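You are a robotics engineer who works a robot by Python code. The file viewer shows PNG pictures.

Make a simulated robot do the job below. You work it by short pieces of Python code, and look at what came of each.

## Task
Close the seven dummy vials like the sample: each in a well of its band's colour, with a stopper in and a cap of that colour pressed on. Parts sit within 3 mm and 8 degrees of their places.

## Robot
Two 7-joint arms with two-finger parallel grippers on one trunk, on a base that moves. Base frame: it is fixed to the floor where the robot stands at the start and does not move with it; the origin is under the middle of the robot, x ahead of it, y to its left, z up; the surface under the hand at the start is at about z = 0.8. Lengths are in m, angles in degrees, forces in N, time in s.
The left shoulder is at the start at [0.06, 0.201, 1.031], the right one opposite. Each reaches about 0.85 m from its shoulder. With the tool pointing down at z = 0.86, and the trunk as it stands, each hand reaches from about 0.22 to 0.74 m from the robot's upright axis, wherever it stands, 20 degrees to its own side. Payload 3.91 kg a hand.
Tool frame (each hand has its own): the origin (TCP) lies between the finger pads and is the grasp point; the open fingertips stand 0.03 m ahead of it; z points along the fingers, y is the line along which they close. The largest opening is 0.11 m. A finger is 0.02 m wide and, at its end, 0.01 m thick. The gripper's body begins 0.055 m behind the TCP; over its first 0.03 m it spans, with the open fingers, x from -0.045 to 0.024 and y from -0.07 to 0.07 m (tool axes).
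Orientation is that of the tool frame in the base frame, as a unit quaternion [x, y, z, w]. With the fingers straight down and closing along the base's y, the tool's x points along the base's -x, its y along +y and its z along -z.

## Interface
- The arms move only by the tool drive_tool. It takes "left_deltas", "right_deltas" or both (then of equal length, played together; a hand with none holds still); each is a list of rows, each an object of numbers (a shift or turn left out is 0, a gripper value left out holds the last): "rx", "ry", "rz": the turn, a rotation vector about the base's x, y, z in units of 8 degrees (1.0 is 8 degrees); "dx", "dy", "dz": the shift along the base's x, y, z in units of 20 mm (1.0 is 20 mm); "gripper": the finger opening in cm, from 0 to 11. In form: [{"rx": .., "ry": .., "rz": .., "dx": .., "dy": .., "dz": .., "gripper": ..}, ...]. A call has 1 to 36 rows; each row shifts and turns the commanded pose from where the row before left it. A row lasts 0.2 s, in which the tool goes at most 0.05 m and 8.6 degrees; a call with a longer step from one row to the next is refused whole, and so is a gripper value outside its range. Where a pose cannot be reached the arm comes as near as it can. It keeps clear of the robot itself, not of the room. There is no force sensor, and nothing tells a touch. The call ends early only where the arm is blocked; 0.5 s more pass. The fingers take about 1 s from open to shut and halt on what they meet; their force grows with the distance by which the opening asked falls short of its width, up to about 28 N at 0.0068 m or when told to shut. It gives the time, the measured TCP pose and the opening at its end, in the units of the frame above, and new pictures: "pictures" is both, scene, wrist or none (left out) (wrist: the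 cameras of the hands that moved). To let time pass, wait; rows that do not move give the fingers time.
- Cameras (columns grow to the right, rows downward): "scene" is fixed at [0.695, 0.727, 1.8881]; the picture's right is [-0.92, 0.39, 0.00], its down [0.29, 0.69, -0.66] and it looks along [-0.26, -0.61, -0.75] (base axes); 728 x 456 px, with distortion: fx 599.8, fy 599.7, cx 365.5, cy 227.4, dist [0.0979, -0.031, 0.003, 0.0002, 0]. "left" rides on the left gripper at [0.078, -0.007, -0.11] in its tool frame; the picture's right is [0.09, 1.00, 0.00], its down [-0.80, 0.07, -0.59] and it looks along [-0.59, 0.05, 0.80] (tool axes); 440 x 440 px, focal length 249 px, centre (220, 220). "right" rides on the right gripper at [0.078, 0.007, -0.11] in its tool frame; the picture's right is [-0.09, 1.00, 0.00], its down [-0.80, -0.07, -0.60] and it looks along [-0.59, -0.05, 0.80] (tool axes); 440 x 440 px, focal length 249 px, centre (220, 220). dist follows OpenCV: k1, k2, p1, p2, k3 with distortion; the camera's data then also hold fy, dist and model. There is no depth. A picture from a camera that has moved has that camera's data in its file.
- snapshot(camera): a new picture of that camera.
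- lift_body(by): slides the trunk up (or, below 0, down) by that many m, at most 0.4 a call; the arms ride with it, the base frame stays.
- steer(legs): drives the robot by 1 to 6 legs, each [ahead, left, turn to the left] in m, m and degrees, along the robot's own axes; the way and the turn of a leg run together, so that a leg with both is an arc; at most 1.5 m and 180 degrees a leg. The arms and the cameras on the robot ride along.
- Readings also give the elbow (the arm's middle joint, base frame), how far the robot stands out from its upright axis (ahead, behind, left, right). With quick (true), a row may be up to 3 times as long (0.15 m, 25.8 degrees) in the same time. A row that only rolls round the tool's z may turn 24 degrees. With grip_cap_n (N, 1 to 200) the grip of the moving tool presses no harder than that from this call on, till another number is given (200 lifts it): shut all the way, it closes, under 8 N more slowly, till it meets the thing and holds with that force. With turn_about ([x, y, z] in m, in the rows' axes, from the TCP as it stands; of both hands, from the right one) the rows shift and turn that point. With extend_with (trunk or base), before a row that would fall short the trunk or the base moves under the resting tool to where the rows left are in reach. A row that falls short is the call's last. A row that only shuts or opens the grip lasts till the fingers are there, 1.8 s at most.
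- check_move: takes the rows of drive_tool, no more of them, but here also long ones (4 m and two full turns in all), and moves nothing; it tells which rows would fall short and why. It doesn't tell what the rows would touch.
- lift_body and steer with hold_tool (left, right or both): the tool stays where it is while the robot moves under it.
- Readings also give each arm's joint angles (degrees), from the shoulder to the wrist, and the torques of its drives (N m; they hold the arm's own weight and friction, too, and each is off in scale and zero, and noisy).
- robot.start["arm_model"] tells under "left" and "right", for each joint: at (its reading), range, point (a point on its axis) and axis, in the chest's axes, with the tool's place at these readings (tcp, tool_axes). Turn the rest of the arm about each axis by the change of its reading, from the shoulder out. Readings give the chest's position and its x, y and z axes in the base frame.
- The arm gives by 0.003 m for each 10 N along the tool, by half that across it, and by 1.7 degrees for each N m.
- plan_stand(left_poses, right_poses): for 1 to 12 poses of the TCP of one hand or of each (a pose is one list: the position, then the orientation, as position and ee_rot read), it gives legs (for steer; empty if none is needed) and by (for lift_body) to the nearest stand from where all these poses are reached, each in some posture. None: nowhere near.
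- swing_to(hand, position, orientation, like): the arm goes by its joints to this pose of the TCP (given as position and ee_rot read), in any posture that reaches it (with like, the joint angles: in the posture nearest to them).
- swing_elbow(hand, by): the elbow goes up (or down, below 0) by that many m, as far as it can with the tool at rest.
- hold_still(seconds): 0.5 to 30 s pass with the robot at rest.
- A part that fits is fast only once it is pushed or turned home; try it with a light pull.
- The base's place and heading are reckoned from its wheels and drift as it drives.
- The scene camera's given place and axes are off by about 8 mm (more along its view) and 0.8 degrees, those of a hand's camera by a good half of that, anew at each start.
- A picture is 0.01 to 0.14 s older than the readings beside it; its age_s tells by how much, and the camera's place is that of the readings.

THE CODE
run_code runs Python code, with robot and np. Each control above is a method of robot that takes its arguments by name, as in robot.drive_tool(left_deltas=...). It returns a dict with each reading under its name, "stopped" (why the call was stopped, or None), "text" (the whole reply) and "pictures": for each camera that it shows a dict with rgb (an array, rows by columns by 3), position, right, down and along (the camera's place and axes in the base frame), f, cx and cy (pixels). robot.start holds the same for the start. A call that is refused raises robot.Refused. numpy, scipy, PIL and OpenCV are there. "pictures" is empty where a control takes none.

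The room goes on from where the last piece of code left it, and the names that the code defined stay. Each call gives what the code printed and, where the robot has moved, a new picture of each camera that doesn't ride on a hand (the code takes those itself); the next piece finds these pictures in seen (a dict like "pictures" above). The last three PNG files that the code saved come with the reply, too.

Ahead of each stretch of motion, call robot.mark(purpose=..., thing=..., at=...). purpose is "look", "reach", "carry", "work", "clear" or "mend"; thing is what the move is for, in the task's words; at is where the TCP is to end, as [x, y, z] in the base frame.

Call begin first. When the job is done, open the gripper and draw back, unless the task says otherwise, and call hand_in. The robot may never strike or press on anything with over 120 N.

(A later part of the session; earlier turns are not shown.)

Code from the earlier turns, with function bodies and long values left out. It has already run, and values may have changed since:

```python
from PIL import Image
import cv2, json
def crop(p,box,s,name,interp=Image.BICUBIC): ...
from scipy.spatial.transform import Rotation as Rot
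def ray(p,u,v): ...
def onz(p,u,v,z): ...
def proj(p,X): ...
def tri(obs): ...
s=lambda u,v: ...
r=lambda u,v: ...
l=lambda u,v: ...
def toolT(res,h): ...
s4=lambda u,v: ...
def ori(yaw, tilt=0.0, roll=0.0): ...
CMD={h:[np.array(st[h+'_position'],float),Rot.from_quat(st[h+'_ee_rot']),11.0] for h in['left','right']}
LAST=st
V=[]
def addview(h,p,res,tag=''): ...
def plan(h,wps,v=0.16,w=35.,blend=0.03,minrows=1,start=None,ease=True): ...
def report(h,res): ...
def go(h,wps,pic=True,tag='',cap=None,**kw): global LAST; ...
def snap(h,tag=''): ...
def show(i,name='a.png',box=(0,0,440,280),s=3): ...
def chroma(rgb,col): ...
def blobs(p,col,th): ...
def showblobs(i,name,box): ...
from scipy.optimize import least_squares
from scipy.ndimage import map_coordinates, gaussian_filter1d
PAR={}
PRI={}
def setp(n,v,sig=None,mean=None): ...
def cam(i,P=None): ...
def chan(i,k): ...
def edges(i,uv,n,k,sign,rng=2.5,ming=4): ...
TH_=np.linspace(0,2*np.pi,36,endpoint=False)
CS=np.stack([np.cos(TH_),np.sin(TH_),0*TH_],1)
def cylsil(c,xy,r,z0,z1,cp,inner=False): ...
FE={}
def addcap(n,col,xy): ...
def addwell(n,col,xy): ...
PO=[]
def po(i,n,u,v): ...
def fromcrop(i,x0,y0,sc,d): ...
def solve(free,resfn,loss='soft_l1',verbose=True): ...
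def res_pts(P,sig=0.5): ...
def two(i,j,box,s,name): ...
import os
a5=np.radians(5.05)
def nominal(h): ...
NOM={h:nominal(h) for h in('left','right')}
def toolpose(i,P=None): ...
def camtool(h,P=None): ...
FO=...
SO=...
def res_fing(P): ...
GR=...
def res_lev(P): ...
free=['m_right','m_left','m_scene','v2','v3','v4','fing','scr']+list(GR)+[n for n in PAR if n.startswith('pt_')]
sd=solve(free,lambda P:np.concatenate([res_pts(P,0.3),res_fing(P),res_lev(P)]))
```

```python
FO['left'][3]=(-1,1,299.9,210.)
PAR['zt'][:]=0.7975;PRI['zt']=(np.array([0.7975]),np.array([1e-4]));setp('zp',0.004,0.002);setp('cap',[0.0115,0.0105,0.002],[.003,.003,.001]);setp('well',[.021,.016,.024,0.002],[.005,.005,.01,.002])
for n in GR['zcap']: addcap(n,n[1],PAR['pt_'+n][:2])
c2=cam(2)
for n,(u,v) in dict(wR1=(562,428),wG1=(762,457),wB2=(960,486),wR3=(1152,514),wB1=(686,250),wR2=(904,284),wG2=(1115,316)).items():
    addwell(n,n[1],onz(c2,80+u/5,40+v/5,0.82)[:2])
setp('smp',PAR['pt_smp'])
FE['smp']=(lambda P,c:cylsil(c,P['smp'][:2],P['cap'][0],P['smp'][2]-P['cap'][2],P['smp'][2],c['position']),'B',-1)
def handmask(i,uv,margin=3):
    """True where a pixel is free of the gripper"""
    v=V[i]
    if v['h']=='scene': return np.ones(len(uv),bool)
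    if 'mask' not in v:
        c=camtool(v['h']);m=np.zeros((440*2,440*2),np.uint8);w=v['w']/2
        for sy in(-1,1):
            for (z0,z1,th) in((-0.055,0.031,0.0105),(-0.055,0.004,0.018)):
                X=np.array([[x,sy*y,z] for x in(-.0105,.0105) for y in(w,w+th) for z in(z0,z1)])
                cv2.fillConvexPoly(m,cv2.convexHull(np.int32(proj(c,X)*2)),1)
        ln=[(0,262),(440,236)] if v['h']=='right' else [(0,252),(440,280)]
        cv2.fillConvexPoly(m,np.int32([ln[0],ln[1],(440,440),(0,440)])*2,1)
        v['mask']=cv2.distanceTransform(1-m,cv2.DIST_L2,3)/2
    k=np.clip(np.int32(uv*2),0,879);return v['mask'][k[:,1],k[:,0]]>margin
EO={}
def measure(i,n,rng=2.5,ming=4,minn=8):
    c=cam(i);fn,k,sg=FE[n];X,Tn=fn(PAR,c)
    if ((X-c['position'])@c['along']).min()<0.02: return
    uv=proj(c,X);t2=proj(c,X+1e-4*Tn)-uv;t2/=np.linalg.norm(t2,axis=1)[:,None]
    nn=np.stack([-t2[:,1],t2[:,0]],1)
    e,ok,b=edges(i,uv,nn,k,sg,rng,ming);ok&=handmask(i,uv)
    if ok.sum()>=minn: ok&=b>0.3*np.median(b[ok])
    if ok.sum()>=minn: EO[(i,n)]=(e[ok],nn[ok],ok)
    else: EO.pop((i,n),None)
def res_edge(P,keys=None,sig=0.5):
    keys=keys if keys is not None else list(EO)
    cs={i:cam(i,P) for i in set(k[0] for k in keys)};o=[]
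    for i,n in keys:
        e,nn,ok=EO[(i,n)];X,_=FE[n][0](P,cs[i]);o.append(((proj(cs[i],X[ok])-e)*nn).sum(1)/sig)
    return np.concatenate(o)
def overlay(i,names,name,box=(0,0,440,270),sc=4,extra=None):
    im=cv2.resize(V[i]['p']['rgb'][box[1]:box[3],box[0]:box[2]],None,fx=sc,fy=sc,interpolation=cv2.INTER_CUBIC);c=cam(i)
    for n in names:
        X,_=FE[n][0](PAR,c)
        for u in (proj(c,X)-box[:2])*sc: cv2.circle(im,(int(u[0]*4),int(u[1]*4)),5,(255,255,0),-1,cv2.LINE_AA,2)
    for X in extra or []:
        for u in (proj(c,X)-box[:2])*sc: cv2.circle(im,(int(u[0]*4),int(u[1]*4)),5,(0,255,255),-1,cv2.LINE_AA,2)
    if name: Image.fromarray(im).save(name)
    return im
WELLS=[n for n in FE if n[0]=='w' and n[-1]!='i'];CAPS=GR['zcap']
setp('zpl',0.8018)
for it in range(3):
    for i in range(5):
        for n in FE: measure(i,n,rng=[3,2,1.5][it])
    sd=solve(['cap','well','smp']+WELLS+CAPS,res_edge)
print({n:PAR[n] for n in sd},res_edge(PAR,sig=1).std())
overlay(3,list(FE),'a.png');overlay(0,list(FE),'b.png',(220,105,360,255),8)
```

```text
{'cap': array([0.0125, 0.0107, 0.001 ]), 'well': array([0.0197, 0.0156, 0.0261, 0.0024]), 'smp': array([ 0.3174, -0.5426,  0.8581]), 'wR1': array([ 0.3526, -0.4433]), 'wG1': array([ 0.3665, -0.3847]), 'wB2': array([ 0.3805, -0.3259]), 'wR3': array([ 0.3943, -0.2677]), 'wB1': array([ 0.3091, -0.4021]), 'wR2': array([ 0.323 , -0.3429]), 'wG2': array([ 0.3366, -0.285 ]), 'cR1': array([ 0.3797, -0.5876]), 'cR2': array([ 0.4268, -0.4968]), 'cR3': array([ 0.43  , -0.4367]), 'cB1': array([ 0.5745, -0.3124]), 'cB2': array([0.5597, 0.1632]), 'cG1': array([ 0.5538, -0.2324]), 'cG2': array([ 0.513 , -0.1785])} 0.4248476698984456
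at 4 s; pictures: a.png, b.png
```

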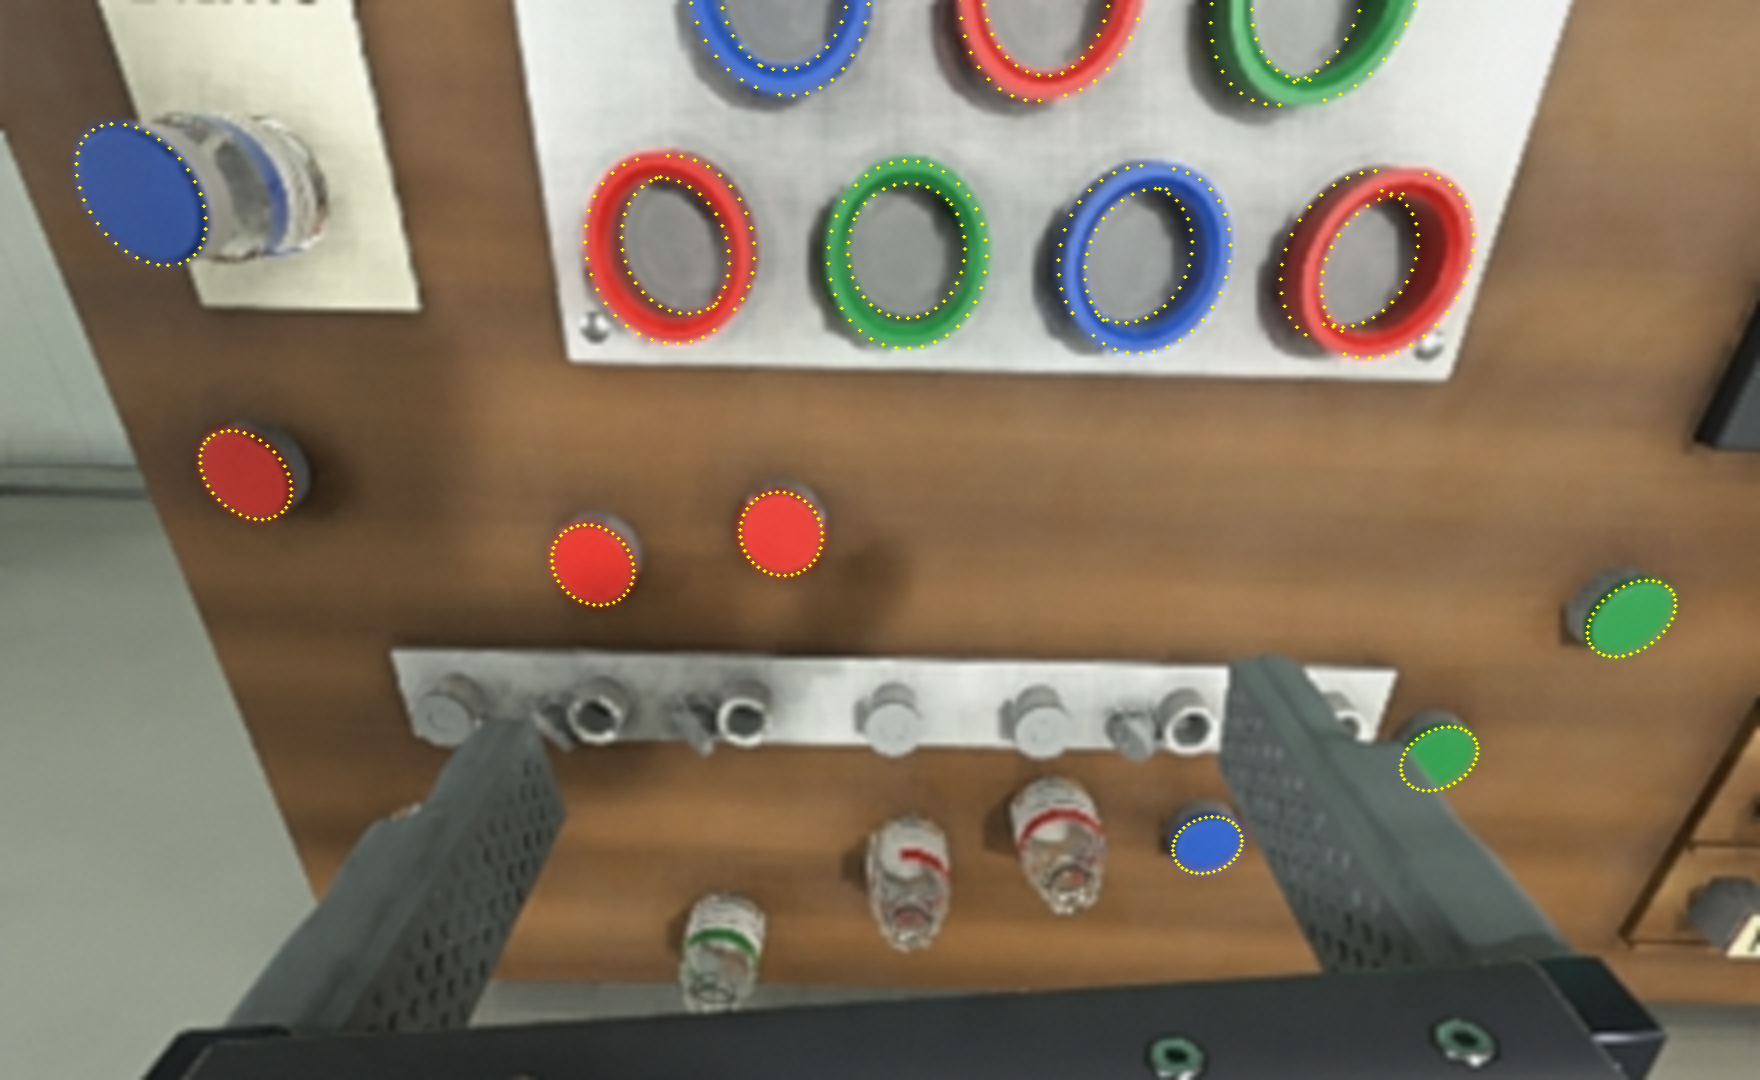

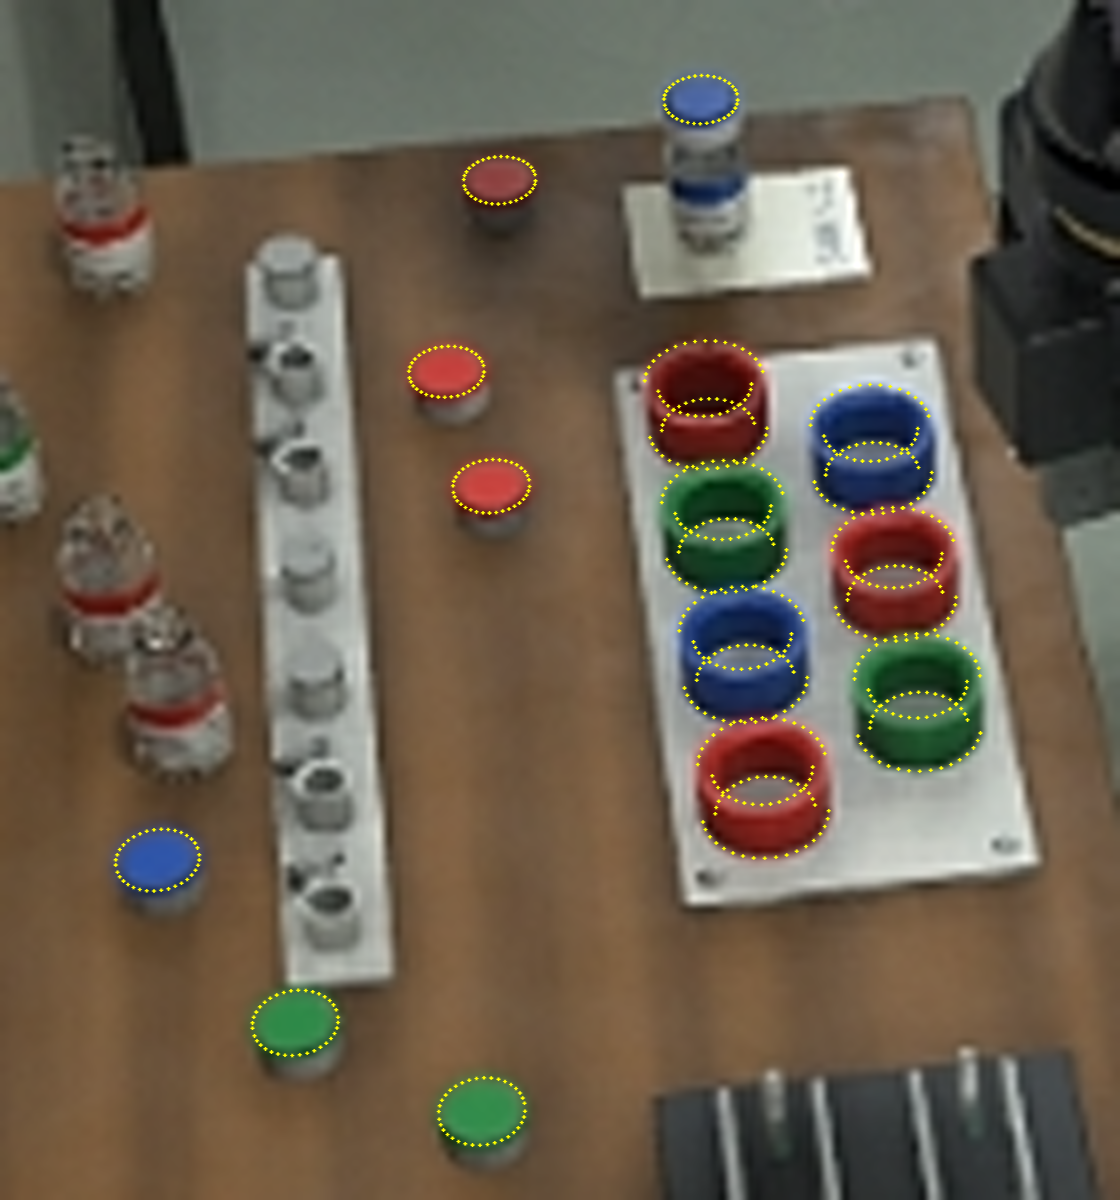

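```python
setp('vial',[0.015,0.036,0.010,0.055],[.002,.002,.001,.003])
def vialsil(xy,z0,P,c):
    """body silhouette: near bottom arc + two side lines; top flange far arc"""
    rb,hb,rf,ht=P['vial'];d=c['position'][:2]-xy;D=np.linalg.norm(d);a0=np.arctan2(d[1],d[0]);al=np.arccos(min(rb/D,1))
    an=a0+np.linspace(-al,al,15);X=[np.c_[xy+rb*np.c_[np.cos(an),np.sin(an)],an*0+z0+0.0015]];Tn=[np.c_[-np.sin(an),np.cos(an),0*an]]
    zs=z0+np.linspace(0.006,hb,9)
    for sg in(-1,1):
        a=a0+sg*al;X.append(np.c_[np.tile(xy+rb*np.array([np.cos(a),np.sin(a)]),(9,1)),zs]);Tn.append(np.tile([0,0,sg*1.],(9,1)))
    an=a0+np.pi+np.linspace(-1.1,1.1,9);X.append(np.c_[xy+rf*np.c_[np.cos(an),np.sin(an)],an*0+z0+ht]);Tn.append(np.c_[-np.sin(an),np.cos(an),0*an])
    return np.concatenate(X),np.concatenate(Tn)
def addvial(n,xy):
    setp(n,xy);FE[n]=(lambda P,c,n=n:vialsil(P[n],P['zt'][0],P,c),'N',-1)
c4=cam(4)
for n,(u,v) in dict(vRA=(777,571),vRB=(609,636),vG1=(425,737),vRC=(66,677)).items():
    addvial(n,onz(c4,u/3,v/3,0.853)[:2])
c1=cam(1)
for n,(u,v) in dict(vG2=(551,279),vB1=(532,351)).items(): addvial(n,onz(c1,u/2,v/2,0.853)[:2])
addvial('vB2',onz(cam(0),190+435/4,100+1182/4,0.853)[:2])
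VIALS=['vRA','vRB','vG1','vRC','vG2','vB1','vB2']
print({n:PAR[n] for n in VIALS})
for it in range(3):
    for i in range(5):
        for n in VIALS: measure(i,n,rng=[3,2,1.5][it],ming=2)
    sd=solve(['vial']+VIALS,lambda P:res_edge(P,[k for k in EO if k[1] in VIALS]))
print({n:PAR[n] for n in sd})
overlay(4,VIALS,'a.png',(0,140,300,270),6);overlay(0,VIALS,'b.png',(200,105,380,430),5);overlay(1,VIALS,'c.png',(240,110,320,240),8);
```

```text
{'vRA': array([ 0.5491, -0.3667]), 'vRB': array([ 0.5547, -0.4215]), 'vG1': array([ 0.5735, -0.4972]), 'vRC': array([ 0.5124, -0.5952]), 'vG2': array([0.4243, 0.1182]), 'vB1': array([0.4887, 0.1159]), 'vB2': array([0.5953, 0.2206])}
{'vial': array([0.0147, 0.036 , 0.0098, 0.0515]), 'vRA': array([ 0.5528, -0.3669]), 'vRB': array([ 0.5583, -0.4229]), 'vG1': array([ 0.5791, -0.5017]), 'vRC': array([ 0.5152, -0.6012]), 'vG2': array([0.4273, 0.1204]), 'vB1': array([0.4938, 0.1179]), 'vB2': array([0.5954, 0.2186])}
at 4 s; pictures: a.png, b.png, c.png
```

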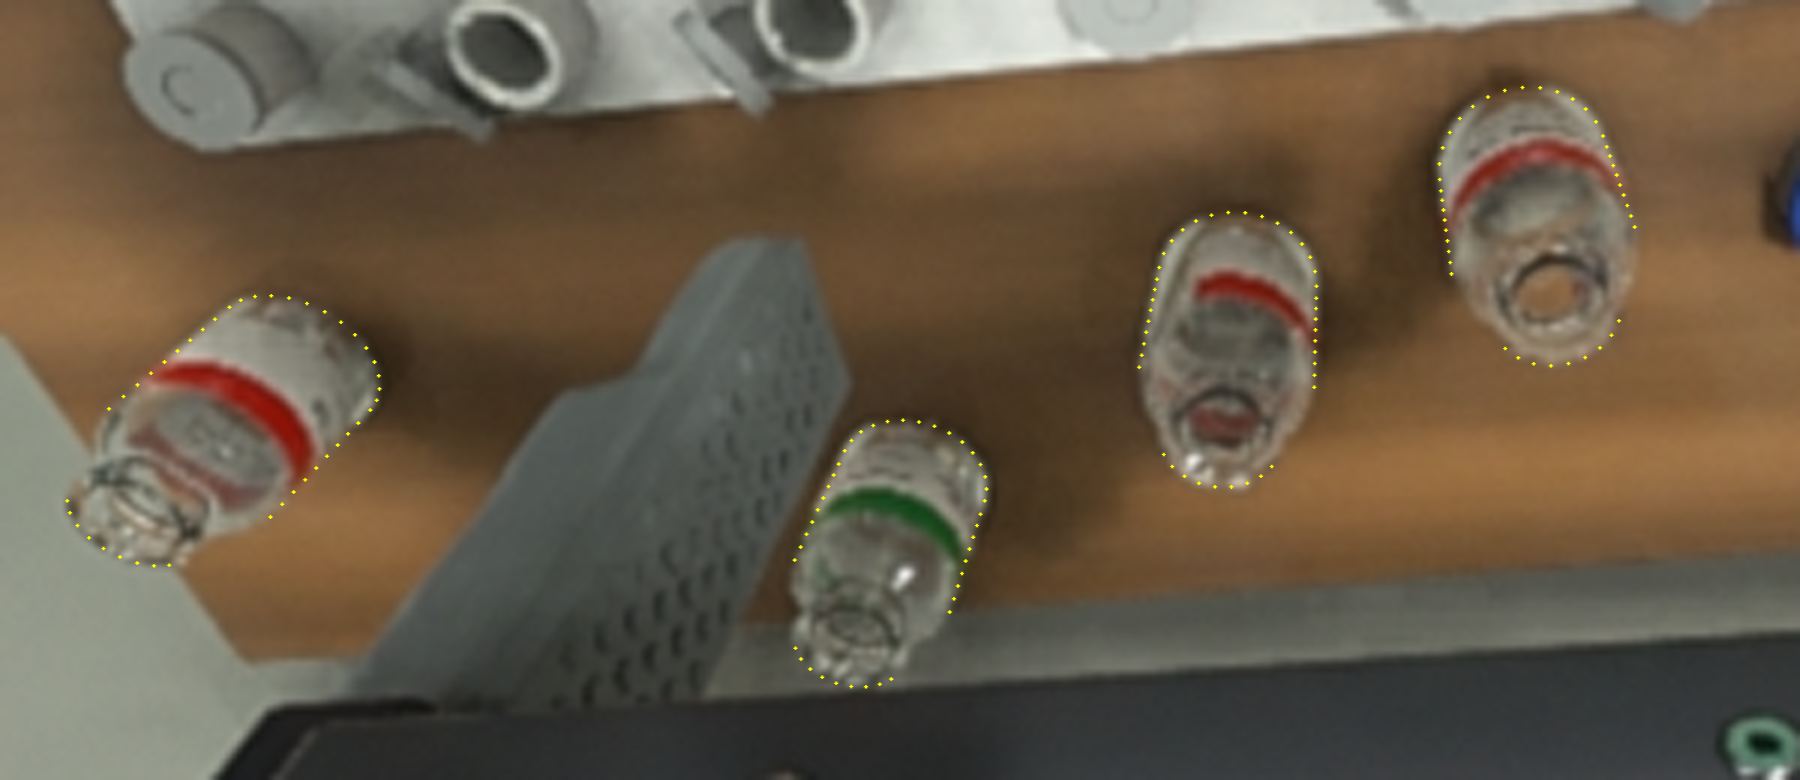

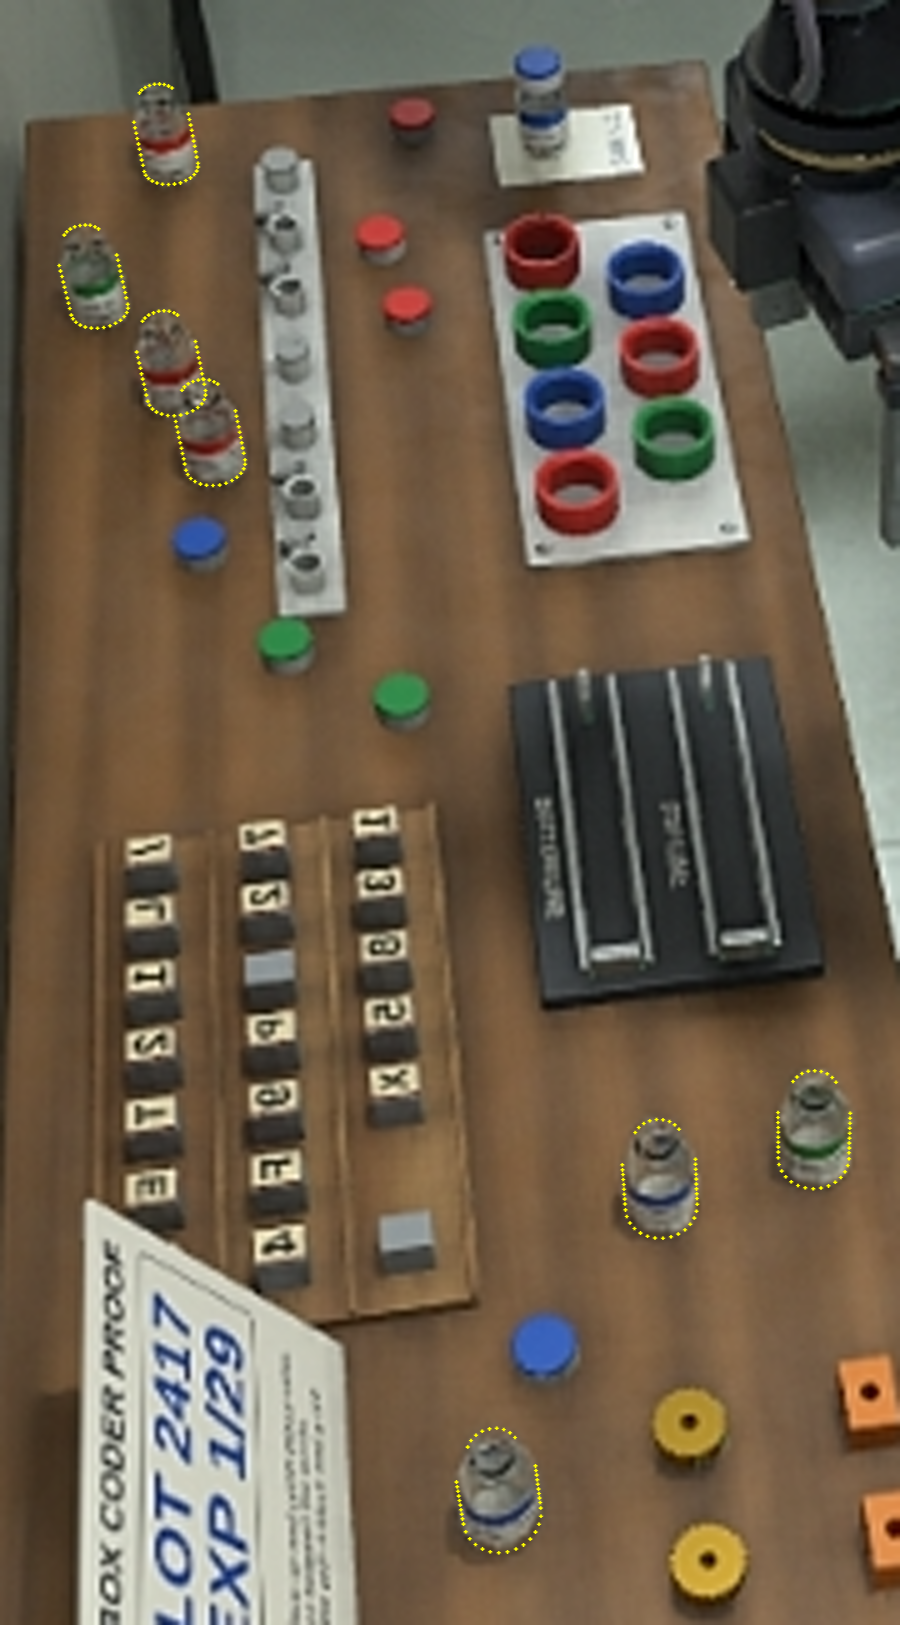

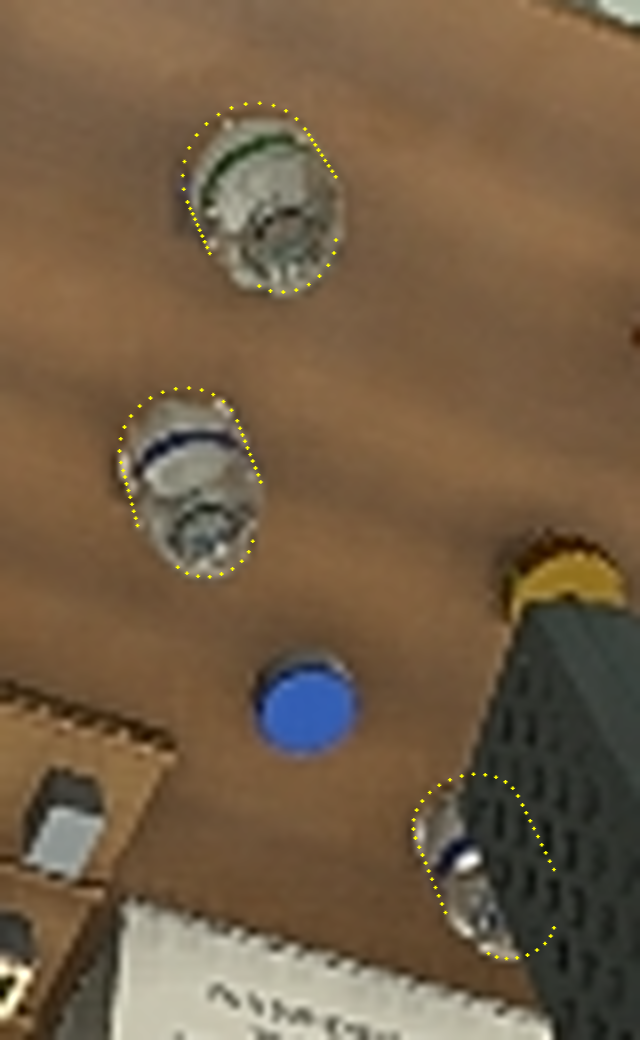

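```python
def chk(h,poses,start=None):
    p,q=(start or CMD[h])[:2];rows=[]
    for P_,Q_ in poses:
        d=(np.array(P_)-p)/.02;rv=np.degrees((Q_*q.inv()).as_rotvec())/8
        rows.append(dict(dx=d[0],dy=d[1],dz=d[2],rx=rv[0],ry=rv[1],rz=rv[2]));p,q=np.array(P_),Q_
    rows=[{k:float(v) for k,v in r_.items()} for r_ in rows]
    return robot.check_move(**{h+'_deltas':rows})['text']
xyz=lambda n,z:np.r_[PAR[n][:2],z]
for v_,w_ in(('vRA','wR3'),('vRB','wR2'),('vG1','wG1'),('vRC','wR1')):
    print(v_,chk('right',[(xyz(v_,.92),ori(-14)),(xyz(v_,.85),ori(-14)),(xyz(v_,.92),ori(-14)),(xyz(w_,.92),ori(-14)),(xyz(w_,.85),ori(-14))]))
for v_,w_ in(('vG2','wG2'),('vB1','wB2'),('vB2','wB1')):
    print(v_,chk('left',[(xyz(v_,.92),ori(-14)),(xyz(v_,.85),ori(-14)),(xyz(v_,.92),ori(-14)),(xyz(w_,.92),ori(-44)),(xyz(w_,.85),ori(-44))]))
for v_,w_ in(('vB1','wB2'),('vB2','wB1')):
    print('right',v_,chk('right',[(xyz(v_,.92),ori(20)),(xyz(v_,.85),ori(20))]))
```

```text
vRA every row is in reach
vRB every row is in reach
vG1 every row is in reach
vRC every row is in reach
vG2 every row is in reach
vB1 left hand would fall short: row 5 (row 5: the arm would meet the other arm; short by 0.05 m and 0.0 degrees; another posture of the arm reaches the last pose; with extend_with the robot looks for a place from which the rows are in reach)
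vB2 left hand would fall short: row 4, 5 (row 4: joint 4 at its end (1 is at the shoulder); short by 0.014 m and 1.0 degrees; another posture of the arm reaches the last pose; with extend_with the robot looks for a place from which the rows are in reach)
right vB1 every row is in reach
right vB2 right hand would fall short: row 1, 2 (row 1: the arm would meet the other arm; short by 0.084 m and 5.0 degrees; no clear posture reaches the last pose from here; it does with the base 0.0 m ahead and 0.2 to the left; it does with the tool turned by [27.0, -13.0, 0.0] degrees about the base axes; with extend_with the robot looks for a place from which the rows are in reach)
at 4 s; pictures: scene
```

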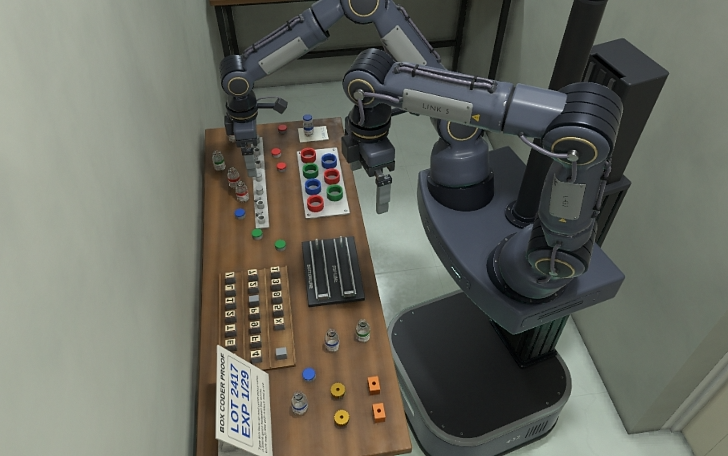

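```python
OFF={'right':np.array([-0.0009,-0.0013,-0.0006]),'left':np.array([-0.0014,-0.001,0.0011])}
for h in OFF: CMD[h][0]=CMD[h][0]+OFF[h]
def snap(h,tag=''):
    p=robot.snapshot(camera=h)['pictures'][h]
    i=addview(h,p,LAST,tag)
    if h!='scene':
        t,Rm=toolpose(i);print('  view',i,'tool(cam)',t,'-cmd mm',np.round((t-CMD[h][0])*1000,1),'-read',np.round((t-V[i]['t'])*1000,1),'rot',np.round(np.degrees((Rot.from_matrix(Rm)*CMD[h][1].inv()).as_rotvec()),2))
    return i
def report(h,res):
    print(h,'t=%.1f'%res['time'],'pos',res[h+'_position'],'w',res[h+'_width'],'stopped',res['stopped'],'tq',res[h+'_joint torques'])
YAW=-13.3
ZG=0.8525
robot.mark(purpose='reach',thing='red vial',at=list(xyz('vRA',ZG)))
i=go('right',[(xyz('vRA',0.895),ori(YAW),4.6)],v=0.1,tag='hover vRA')
overlay(i,VIALS[:4]+['cB1','cG1'],'a.png');
```

```text
right t=5.5 pos [0.5516, -0.3632, 0.8966] w 0.0463 stopped None tq [-5.75, -15.16, 1.64, -5.03, -0.08, -0.03, 0.05]
  view 5 tool(cam) [ 0.551  -0.3646  0.8957] -cmd mm [-1.8  2.3  0.7] -read [-0.6 -1.4 -0.9] rot [ 0.13  0.17 -0.23]
at 6 s; pictures: scene, a.png
```

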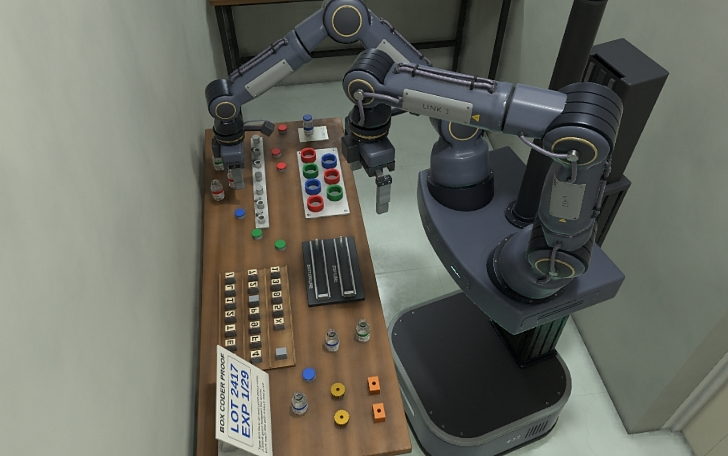

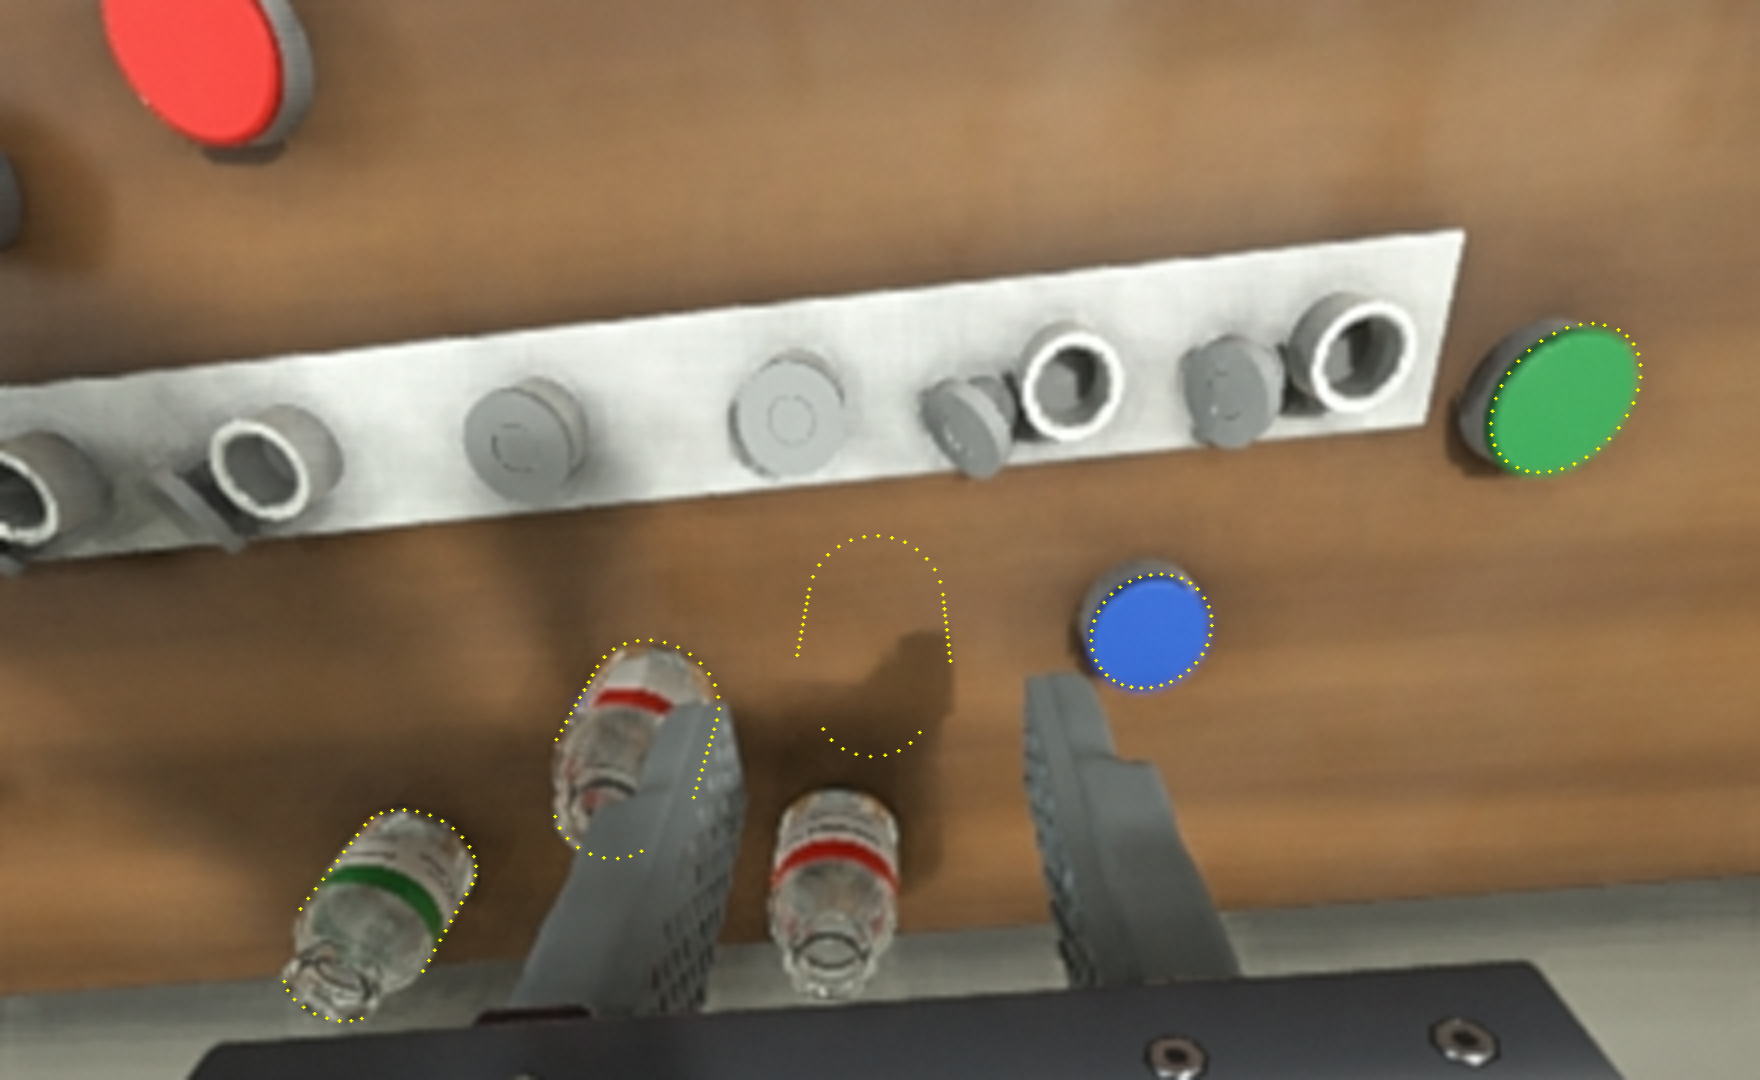

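```python
def drop(n):
    for k in [k for k in EO if k[1]==n]: EO.pop(k)
def fit(n,views,rngs=(4,2.5,1.5),ming=2,extra=()):
    for rg in rngs:
        for i in views: measure(i,n,rng=rg,ming=ming)
        ks=[(i,n) for i in views if (i,n) in EO]
        if not ks: print('no edges',n);return
        sd=solve([n]+list(extra),lambda P:res_edge(P,ks))
    print(n,PAR[n],'sd',sd[n],'n',[int(EO[k][2].sum()) for k in ks],'rms',round(float(res_edge(PAR,ks,1).std()),2))
si=addview('scene',seen['scene'],LAST,'after hover')
drop('vRA');PAR['vRA']=onz(cam(5),829/4,962/4,0.849)[:2]
fit('vRA',[5]);fit('vRA',[5,si])
for n in('vRB','vG1'):
    print(PAR[n]);fit(n,[5])
overlay(5,VIALS[:4]+['cB1','cG1'],'a.png',(50,130,330,270),6);overlay(si,VIALS+CAPS,'b.png',(190,105,380,430),4);
# wall / table edge
for u,v in((1300,908),(1850,880),(100,990)): print(onz(cam(5),u/4,v/4,0.7975))
```

```text
vRA [ 0.6083 -0.3961] sd [0.0003 0.0002] n [24] rms 0.61
vRA [ 0.6075 -0.3956] sd [0.0003 0.0002] n [23, 34] rms 0.52
[ 0.5583 -0.4229]
vRB [ 0.5614 -0.4261] sd [0.0002 0.0003] n [17] rms 1.14
[ 0.5791 -0.5017]
vG1 [ 0.5803 -0.503 ] sd [0.0002 0.0003] n [29] rms 0.67
[ 0.6699 -0.2864  0.7975]
[ 0.7057 -0.1496  0.7975]
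[ 0.591  -0.6187  0.7975]
at 6 s; pictures: a.png, b.png
```

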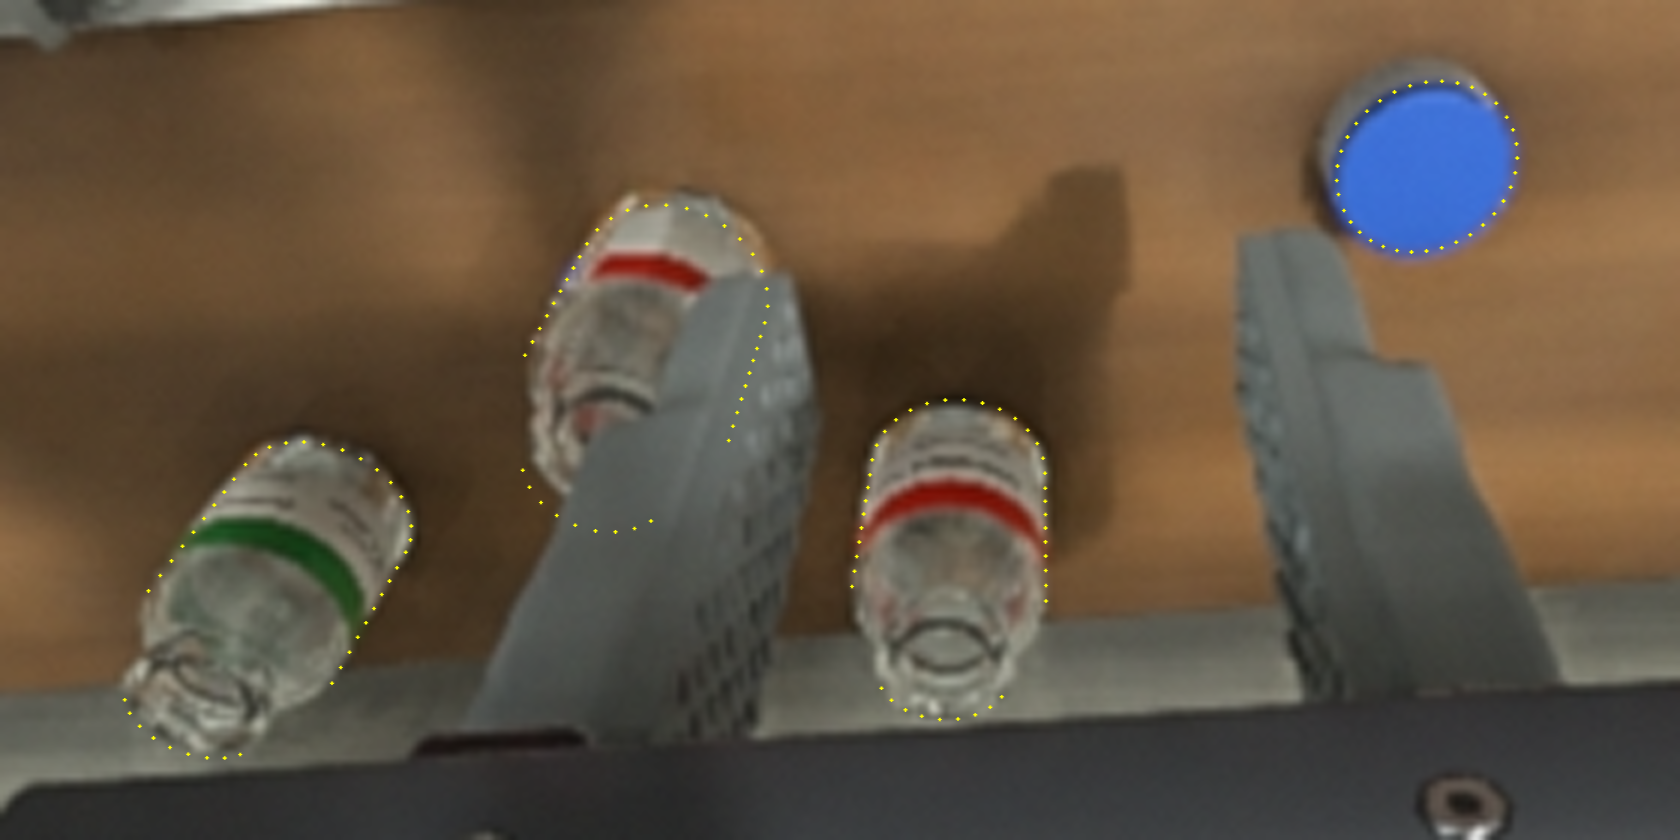

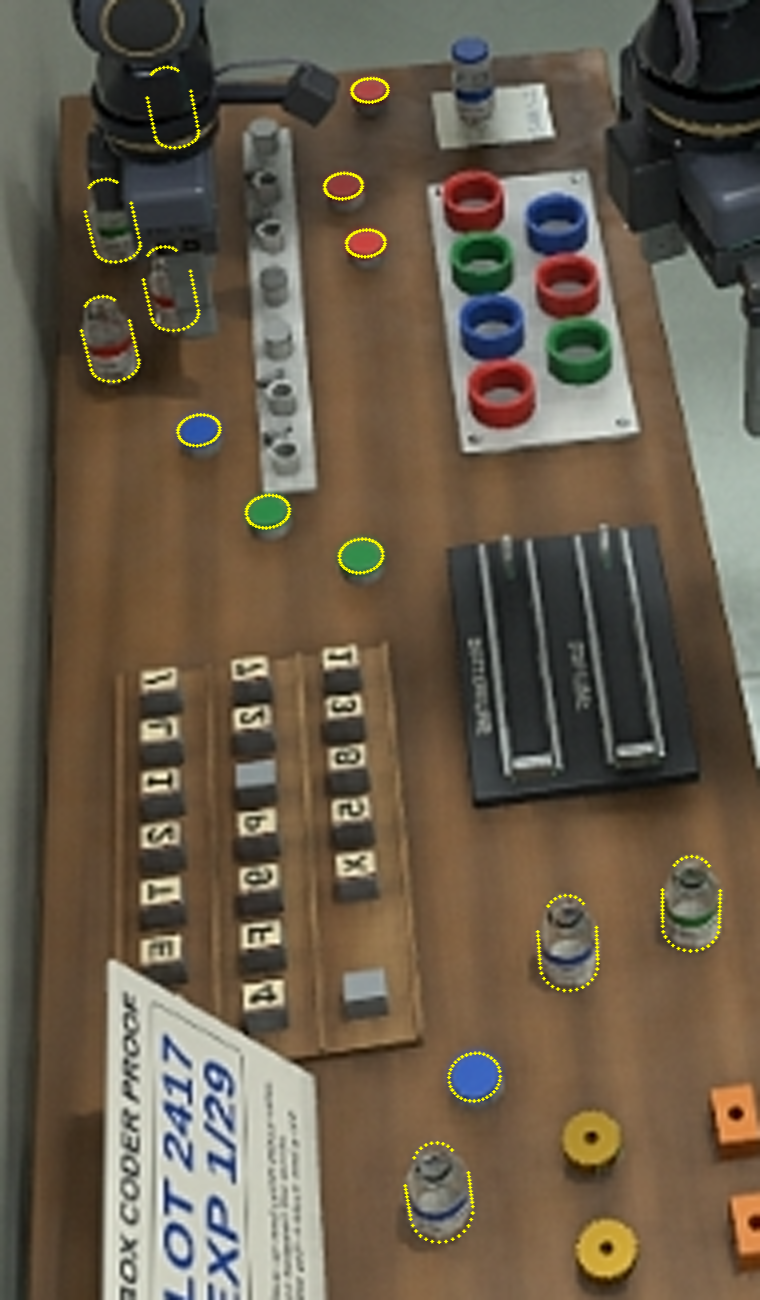

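```python
U=np.array([np.sin(np.radians(13.3)),np.cos(np.radians(13.3)),0]);W=np.array([U[1],-U[0],0])
crop(V[2]['p'],(0,90,100,140),10,'a.png');crop(V[3]['p'],(0,100,60,140),10,'b.png')
for i,u,v in((1,720/2,398/2),(1,878/2,446/2),(2,2/2,222/2),(2,150/2,244/2),(3,1,492/4),(3,140/4,495/4)):
    X=onz(cam(i),u,v,0.0);print(i,X,'w',X@W)
print('edge w',np.array([.6699,-.2864,0])@W,'vial w',xyz('vRA',0)@W)
PAR['vRB']=np.array([0.5583,-0.4229])
setp('slv',[0.0095,0.0072,0.8151],[.002,.002,.003]);setp('stp',[0.0097,0.0033,0.8185],[.001,.0007,.003]);setp('zk',0.8001,0.001)
def topc(xy,r,z): return np.c_[xy+r*CS[:,:2],np.full(36,z)],np.c_[-CS[:,1],CS[:,0],np.zeros(36)]
for k in range(1,8):
    xy=PAR['pt_s2'][:2]+(k-2)/5*(PAR['pt_s7'][:2]-PAR['pt_s2'][:2]);n='s%d'%k;setp(n,xy)
    if k in(2,3,6,7):
        FE[n]=(lambda P,c,n=n:topc(P[n],P['slv'][1],P['slv'][2]),'L',1)
    else:
        FE[n]=(lambda P,c,n=n:topc(P[n],P['stp'][0],P['stp'][2]),'L',0)
SL=['s2','s3','s6','s7']
setp('v5',np.zeros(6),[.0005]*3+[.0015]*3)
# strip and plate edges as lines
def addline(n,a,b,zp,ch='W',sg=-1):
    def fn(P,c):
        A,B=P['pt_'+a].copy(),P['pt_'+b].copy();A[2]=B[2]=P[zp][0];t=np.linspace(.04,.96,24)[:,None]
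        return A+t*(B-A),np.tile((B-A)/np.linalg.norm(B-A),(24,1))
    FE[n]=(fn,ch,sg)
for it in range(2):
    for i in (2,3,4,5):
        for n in SL: measure(i,n,rng=1.5)
        for n in CAPS: measure(i,n,rng=1.5)
    keys=[k for k in EO if k[1] not in VIALS]
    free=['m_right','m_left','m_scene','v2','v3','v4','v5','fing','scr','slv','cap','well','smp']+SL+CAPS+WELLS+[g for g in GR]+[n for n in PAR if n.startswith('pt_')]
    sd=solve(free,lambda P:np.concatenate([res_pts(P,0.3),res_fing(P),res_lev(P),res_edge(P,keys,1.0)]))
for n in free:
    if not n.startswith('pt_'): print(n,PAR[n],sd[n])
overlay(5,['s%d'%k for k in range(3,8)]+['cB1','cG1'],'c.png',(20,50,420,180),5);
```

```text
1 [0.9858 0.9042 0.    ] w 0.7513320591020638
1 [1.108  1.4718 0.    ] w 0.7396877999926526
2 [ 0.4325 -1.4146  0.    ] w 0.7463414838845013
2 [ 0.5093 -1.0998  0.    ] w 0.7486618000663997
3 [ 0.439  -1.3945  0.    ] w 0.7480346041562184
3 [ 0.4734 -1.2505  0.    ] w 0.7483320546200588
edge w 0.7178187716040445 vial w 0.6822629563654612
m_right [ 0.0018  0.0012 -0.0025 -0.0037 -0.0105 -0.001 ] [0.0003 0.0004 0.0005 0.0021 0.0018 0.0015]
m_left [ 0.0036 -0.0024  0.0067  0.0036  0.0028 -0.007 ] [0.0002 0.0004 0.0006 0.0018 0.0011 0.0013]
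m_scene [ 0.0103  0.0067 -0.0035  0.0087  0.0047 -0.0076] [0.0031 0.0028 0.003  0.0018 0.0022 0.0022]
v2 [-0.0003  0.0002  0.0002  0.0005  0.0002  0.0002] [0.0004 0.0004 0.0004 0.0011 0.0011 0.0009]
v3 [ 0.     -0.0003 -0.      0.0002 -0.0001 -0.0006] [0.0004 0.0004 0.0003 0.0011 0.0011 0.0009]
v4 [ 0.0001 -0.0004  0.0001 -0.0016 -0.      0.0002] [0.0004 0.0004 0.0003 0.0011 0.0013 0.0009]
v5 [-0.0001  0.0003 -0.0003  0.0006  0.0001  0.0002] [0.0004 0.0004 0.0003 0.0012 0.0013 0.001 ]
fing [0.0089 0.0305 0.0549] [0.0001 0.0006 0.0002]
scr [ 0.0227 -0.0621  0.0247  0.045 ] [0.0015 0.0014 0.0007 0.0012]
slv [0.0095 0.0064 0.814 ] [0.002  0.     0.0006]
cap [0.0125 0.0091 0.0012] [0.0001 0.0004 0.0004]
well [0.0199 0.0155 0.0239 0.0021] [0.0001 0.0001 0.0004 0.0004]
smp [ 0.3176 -0.5432  0.856 ] [0.0006 0.0007 0.0008]
s2 [ 0.4744 -0.5133] [0.0006 0.0006]
s3 [ 0.486  -0.4645] [0.0005 0.0005]
s6 [ 0.521 -0.318] [0.0005 0.0004]
s7 [ 0.5327 -0.2691] [0.0006 0.0005]
cR1 [ 0.3801 -0.588 ] [0.0007 0.0007]
cR2 [ 0.4274 -0.4971] [0.0006 0.0005]
cR3 [ 0.4305 -0.4368] [0.0005 0.0004]
cB1 [ 0.5756 -0.3122] [0.0006 0.0004]
cB2 [0.5609 0.1646] [0.001  0.0008]
cG1 [ 0.555 -0.232] [0.0006 0.0005]
cG2 [ 0.5142 -0.178 ] [0.0006 0.0005]
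wR1 [ 0.353  -0.4434] [0.0005 0.0005]
wG1 [ 0.367  -0.3846] [0.0005 0.0004]
wB2 [ 0.3811 -0.3256] [0.0005 0.0004]
wR3 [ 0.3949 -0.2674] [0.0005 0.0004]
wB1 [ 0.3093 -0.4019] [0.0005 0.0005]
wR2 [ 0.3234 -0.3427] [0.0005 0.0005]
wG2 [ 0.3371 -0.2846] [0.0005 0.0005]
zcap [0.8061] [0.0005]
zpl [0.8] [0.0005]
zsl [0.8134] [0.0005]
zk [0.7988] [0.0005]
zo [0.815] [0.0009]
zd [0.7982] [0.001]
at 6 s; pictures: a.png, b.png, c.png
```

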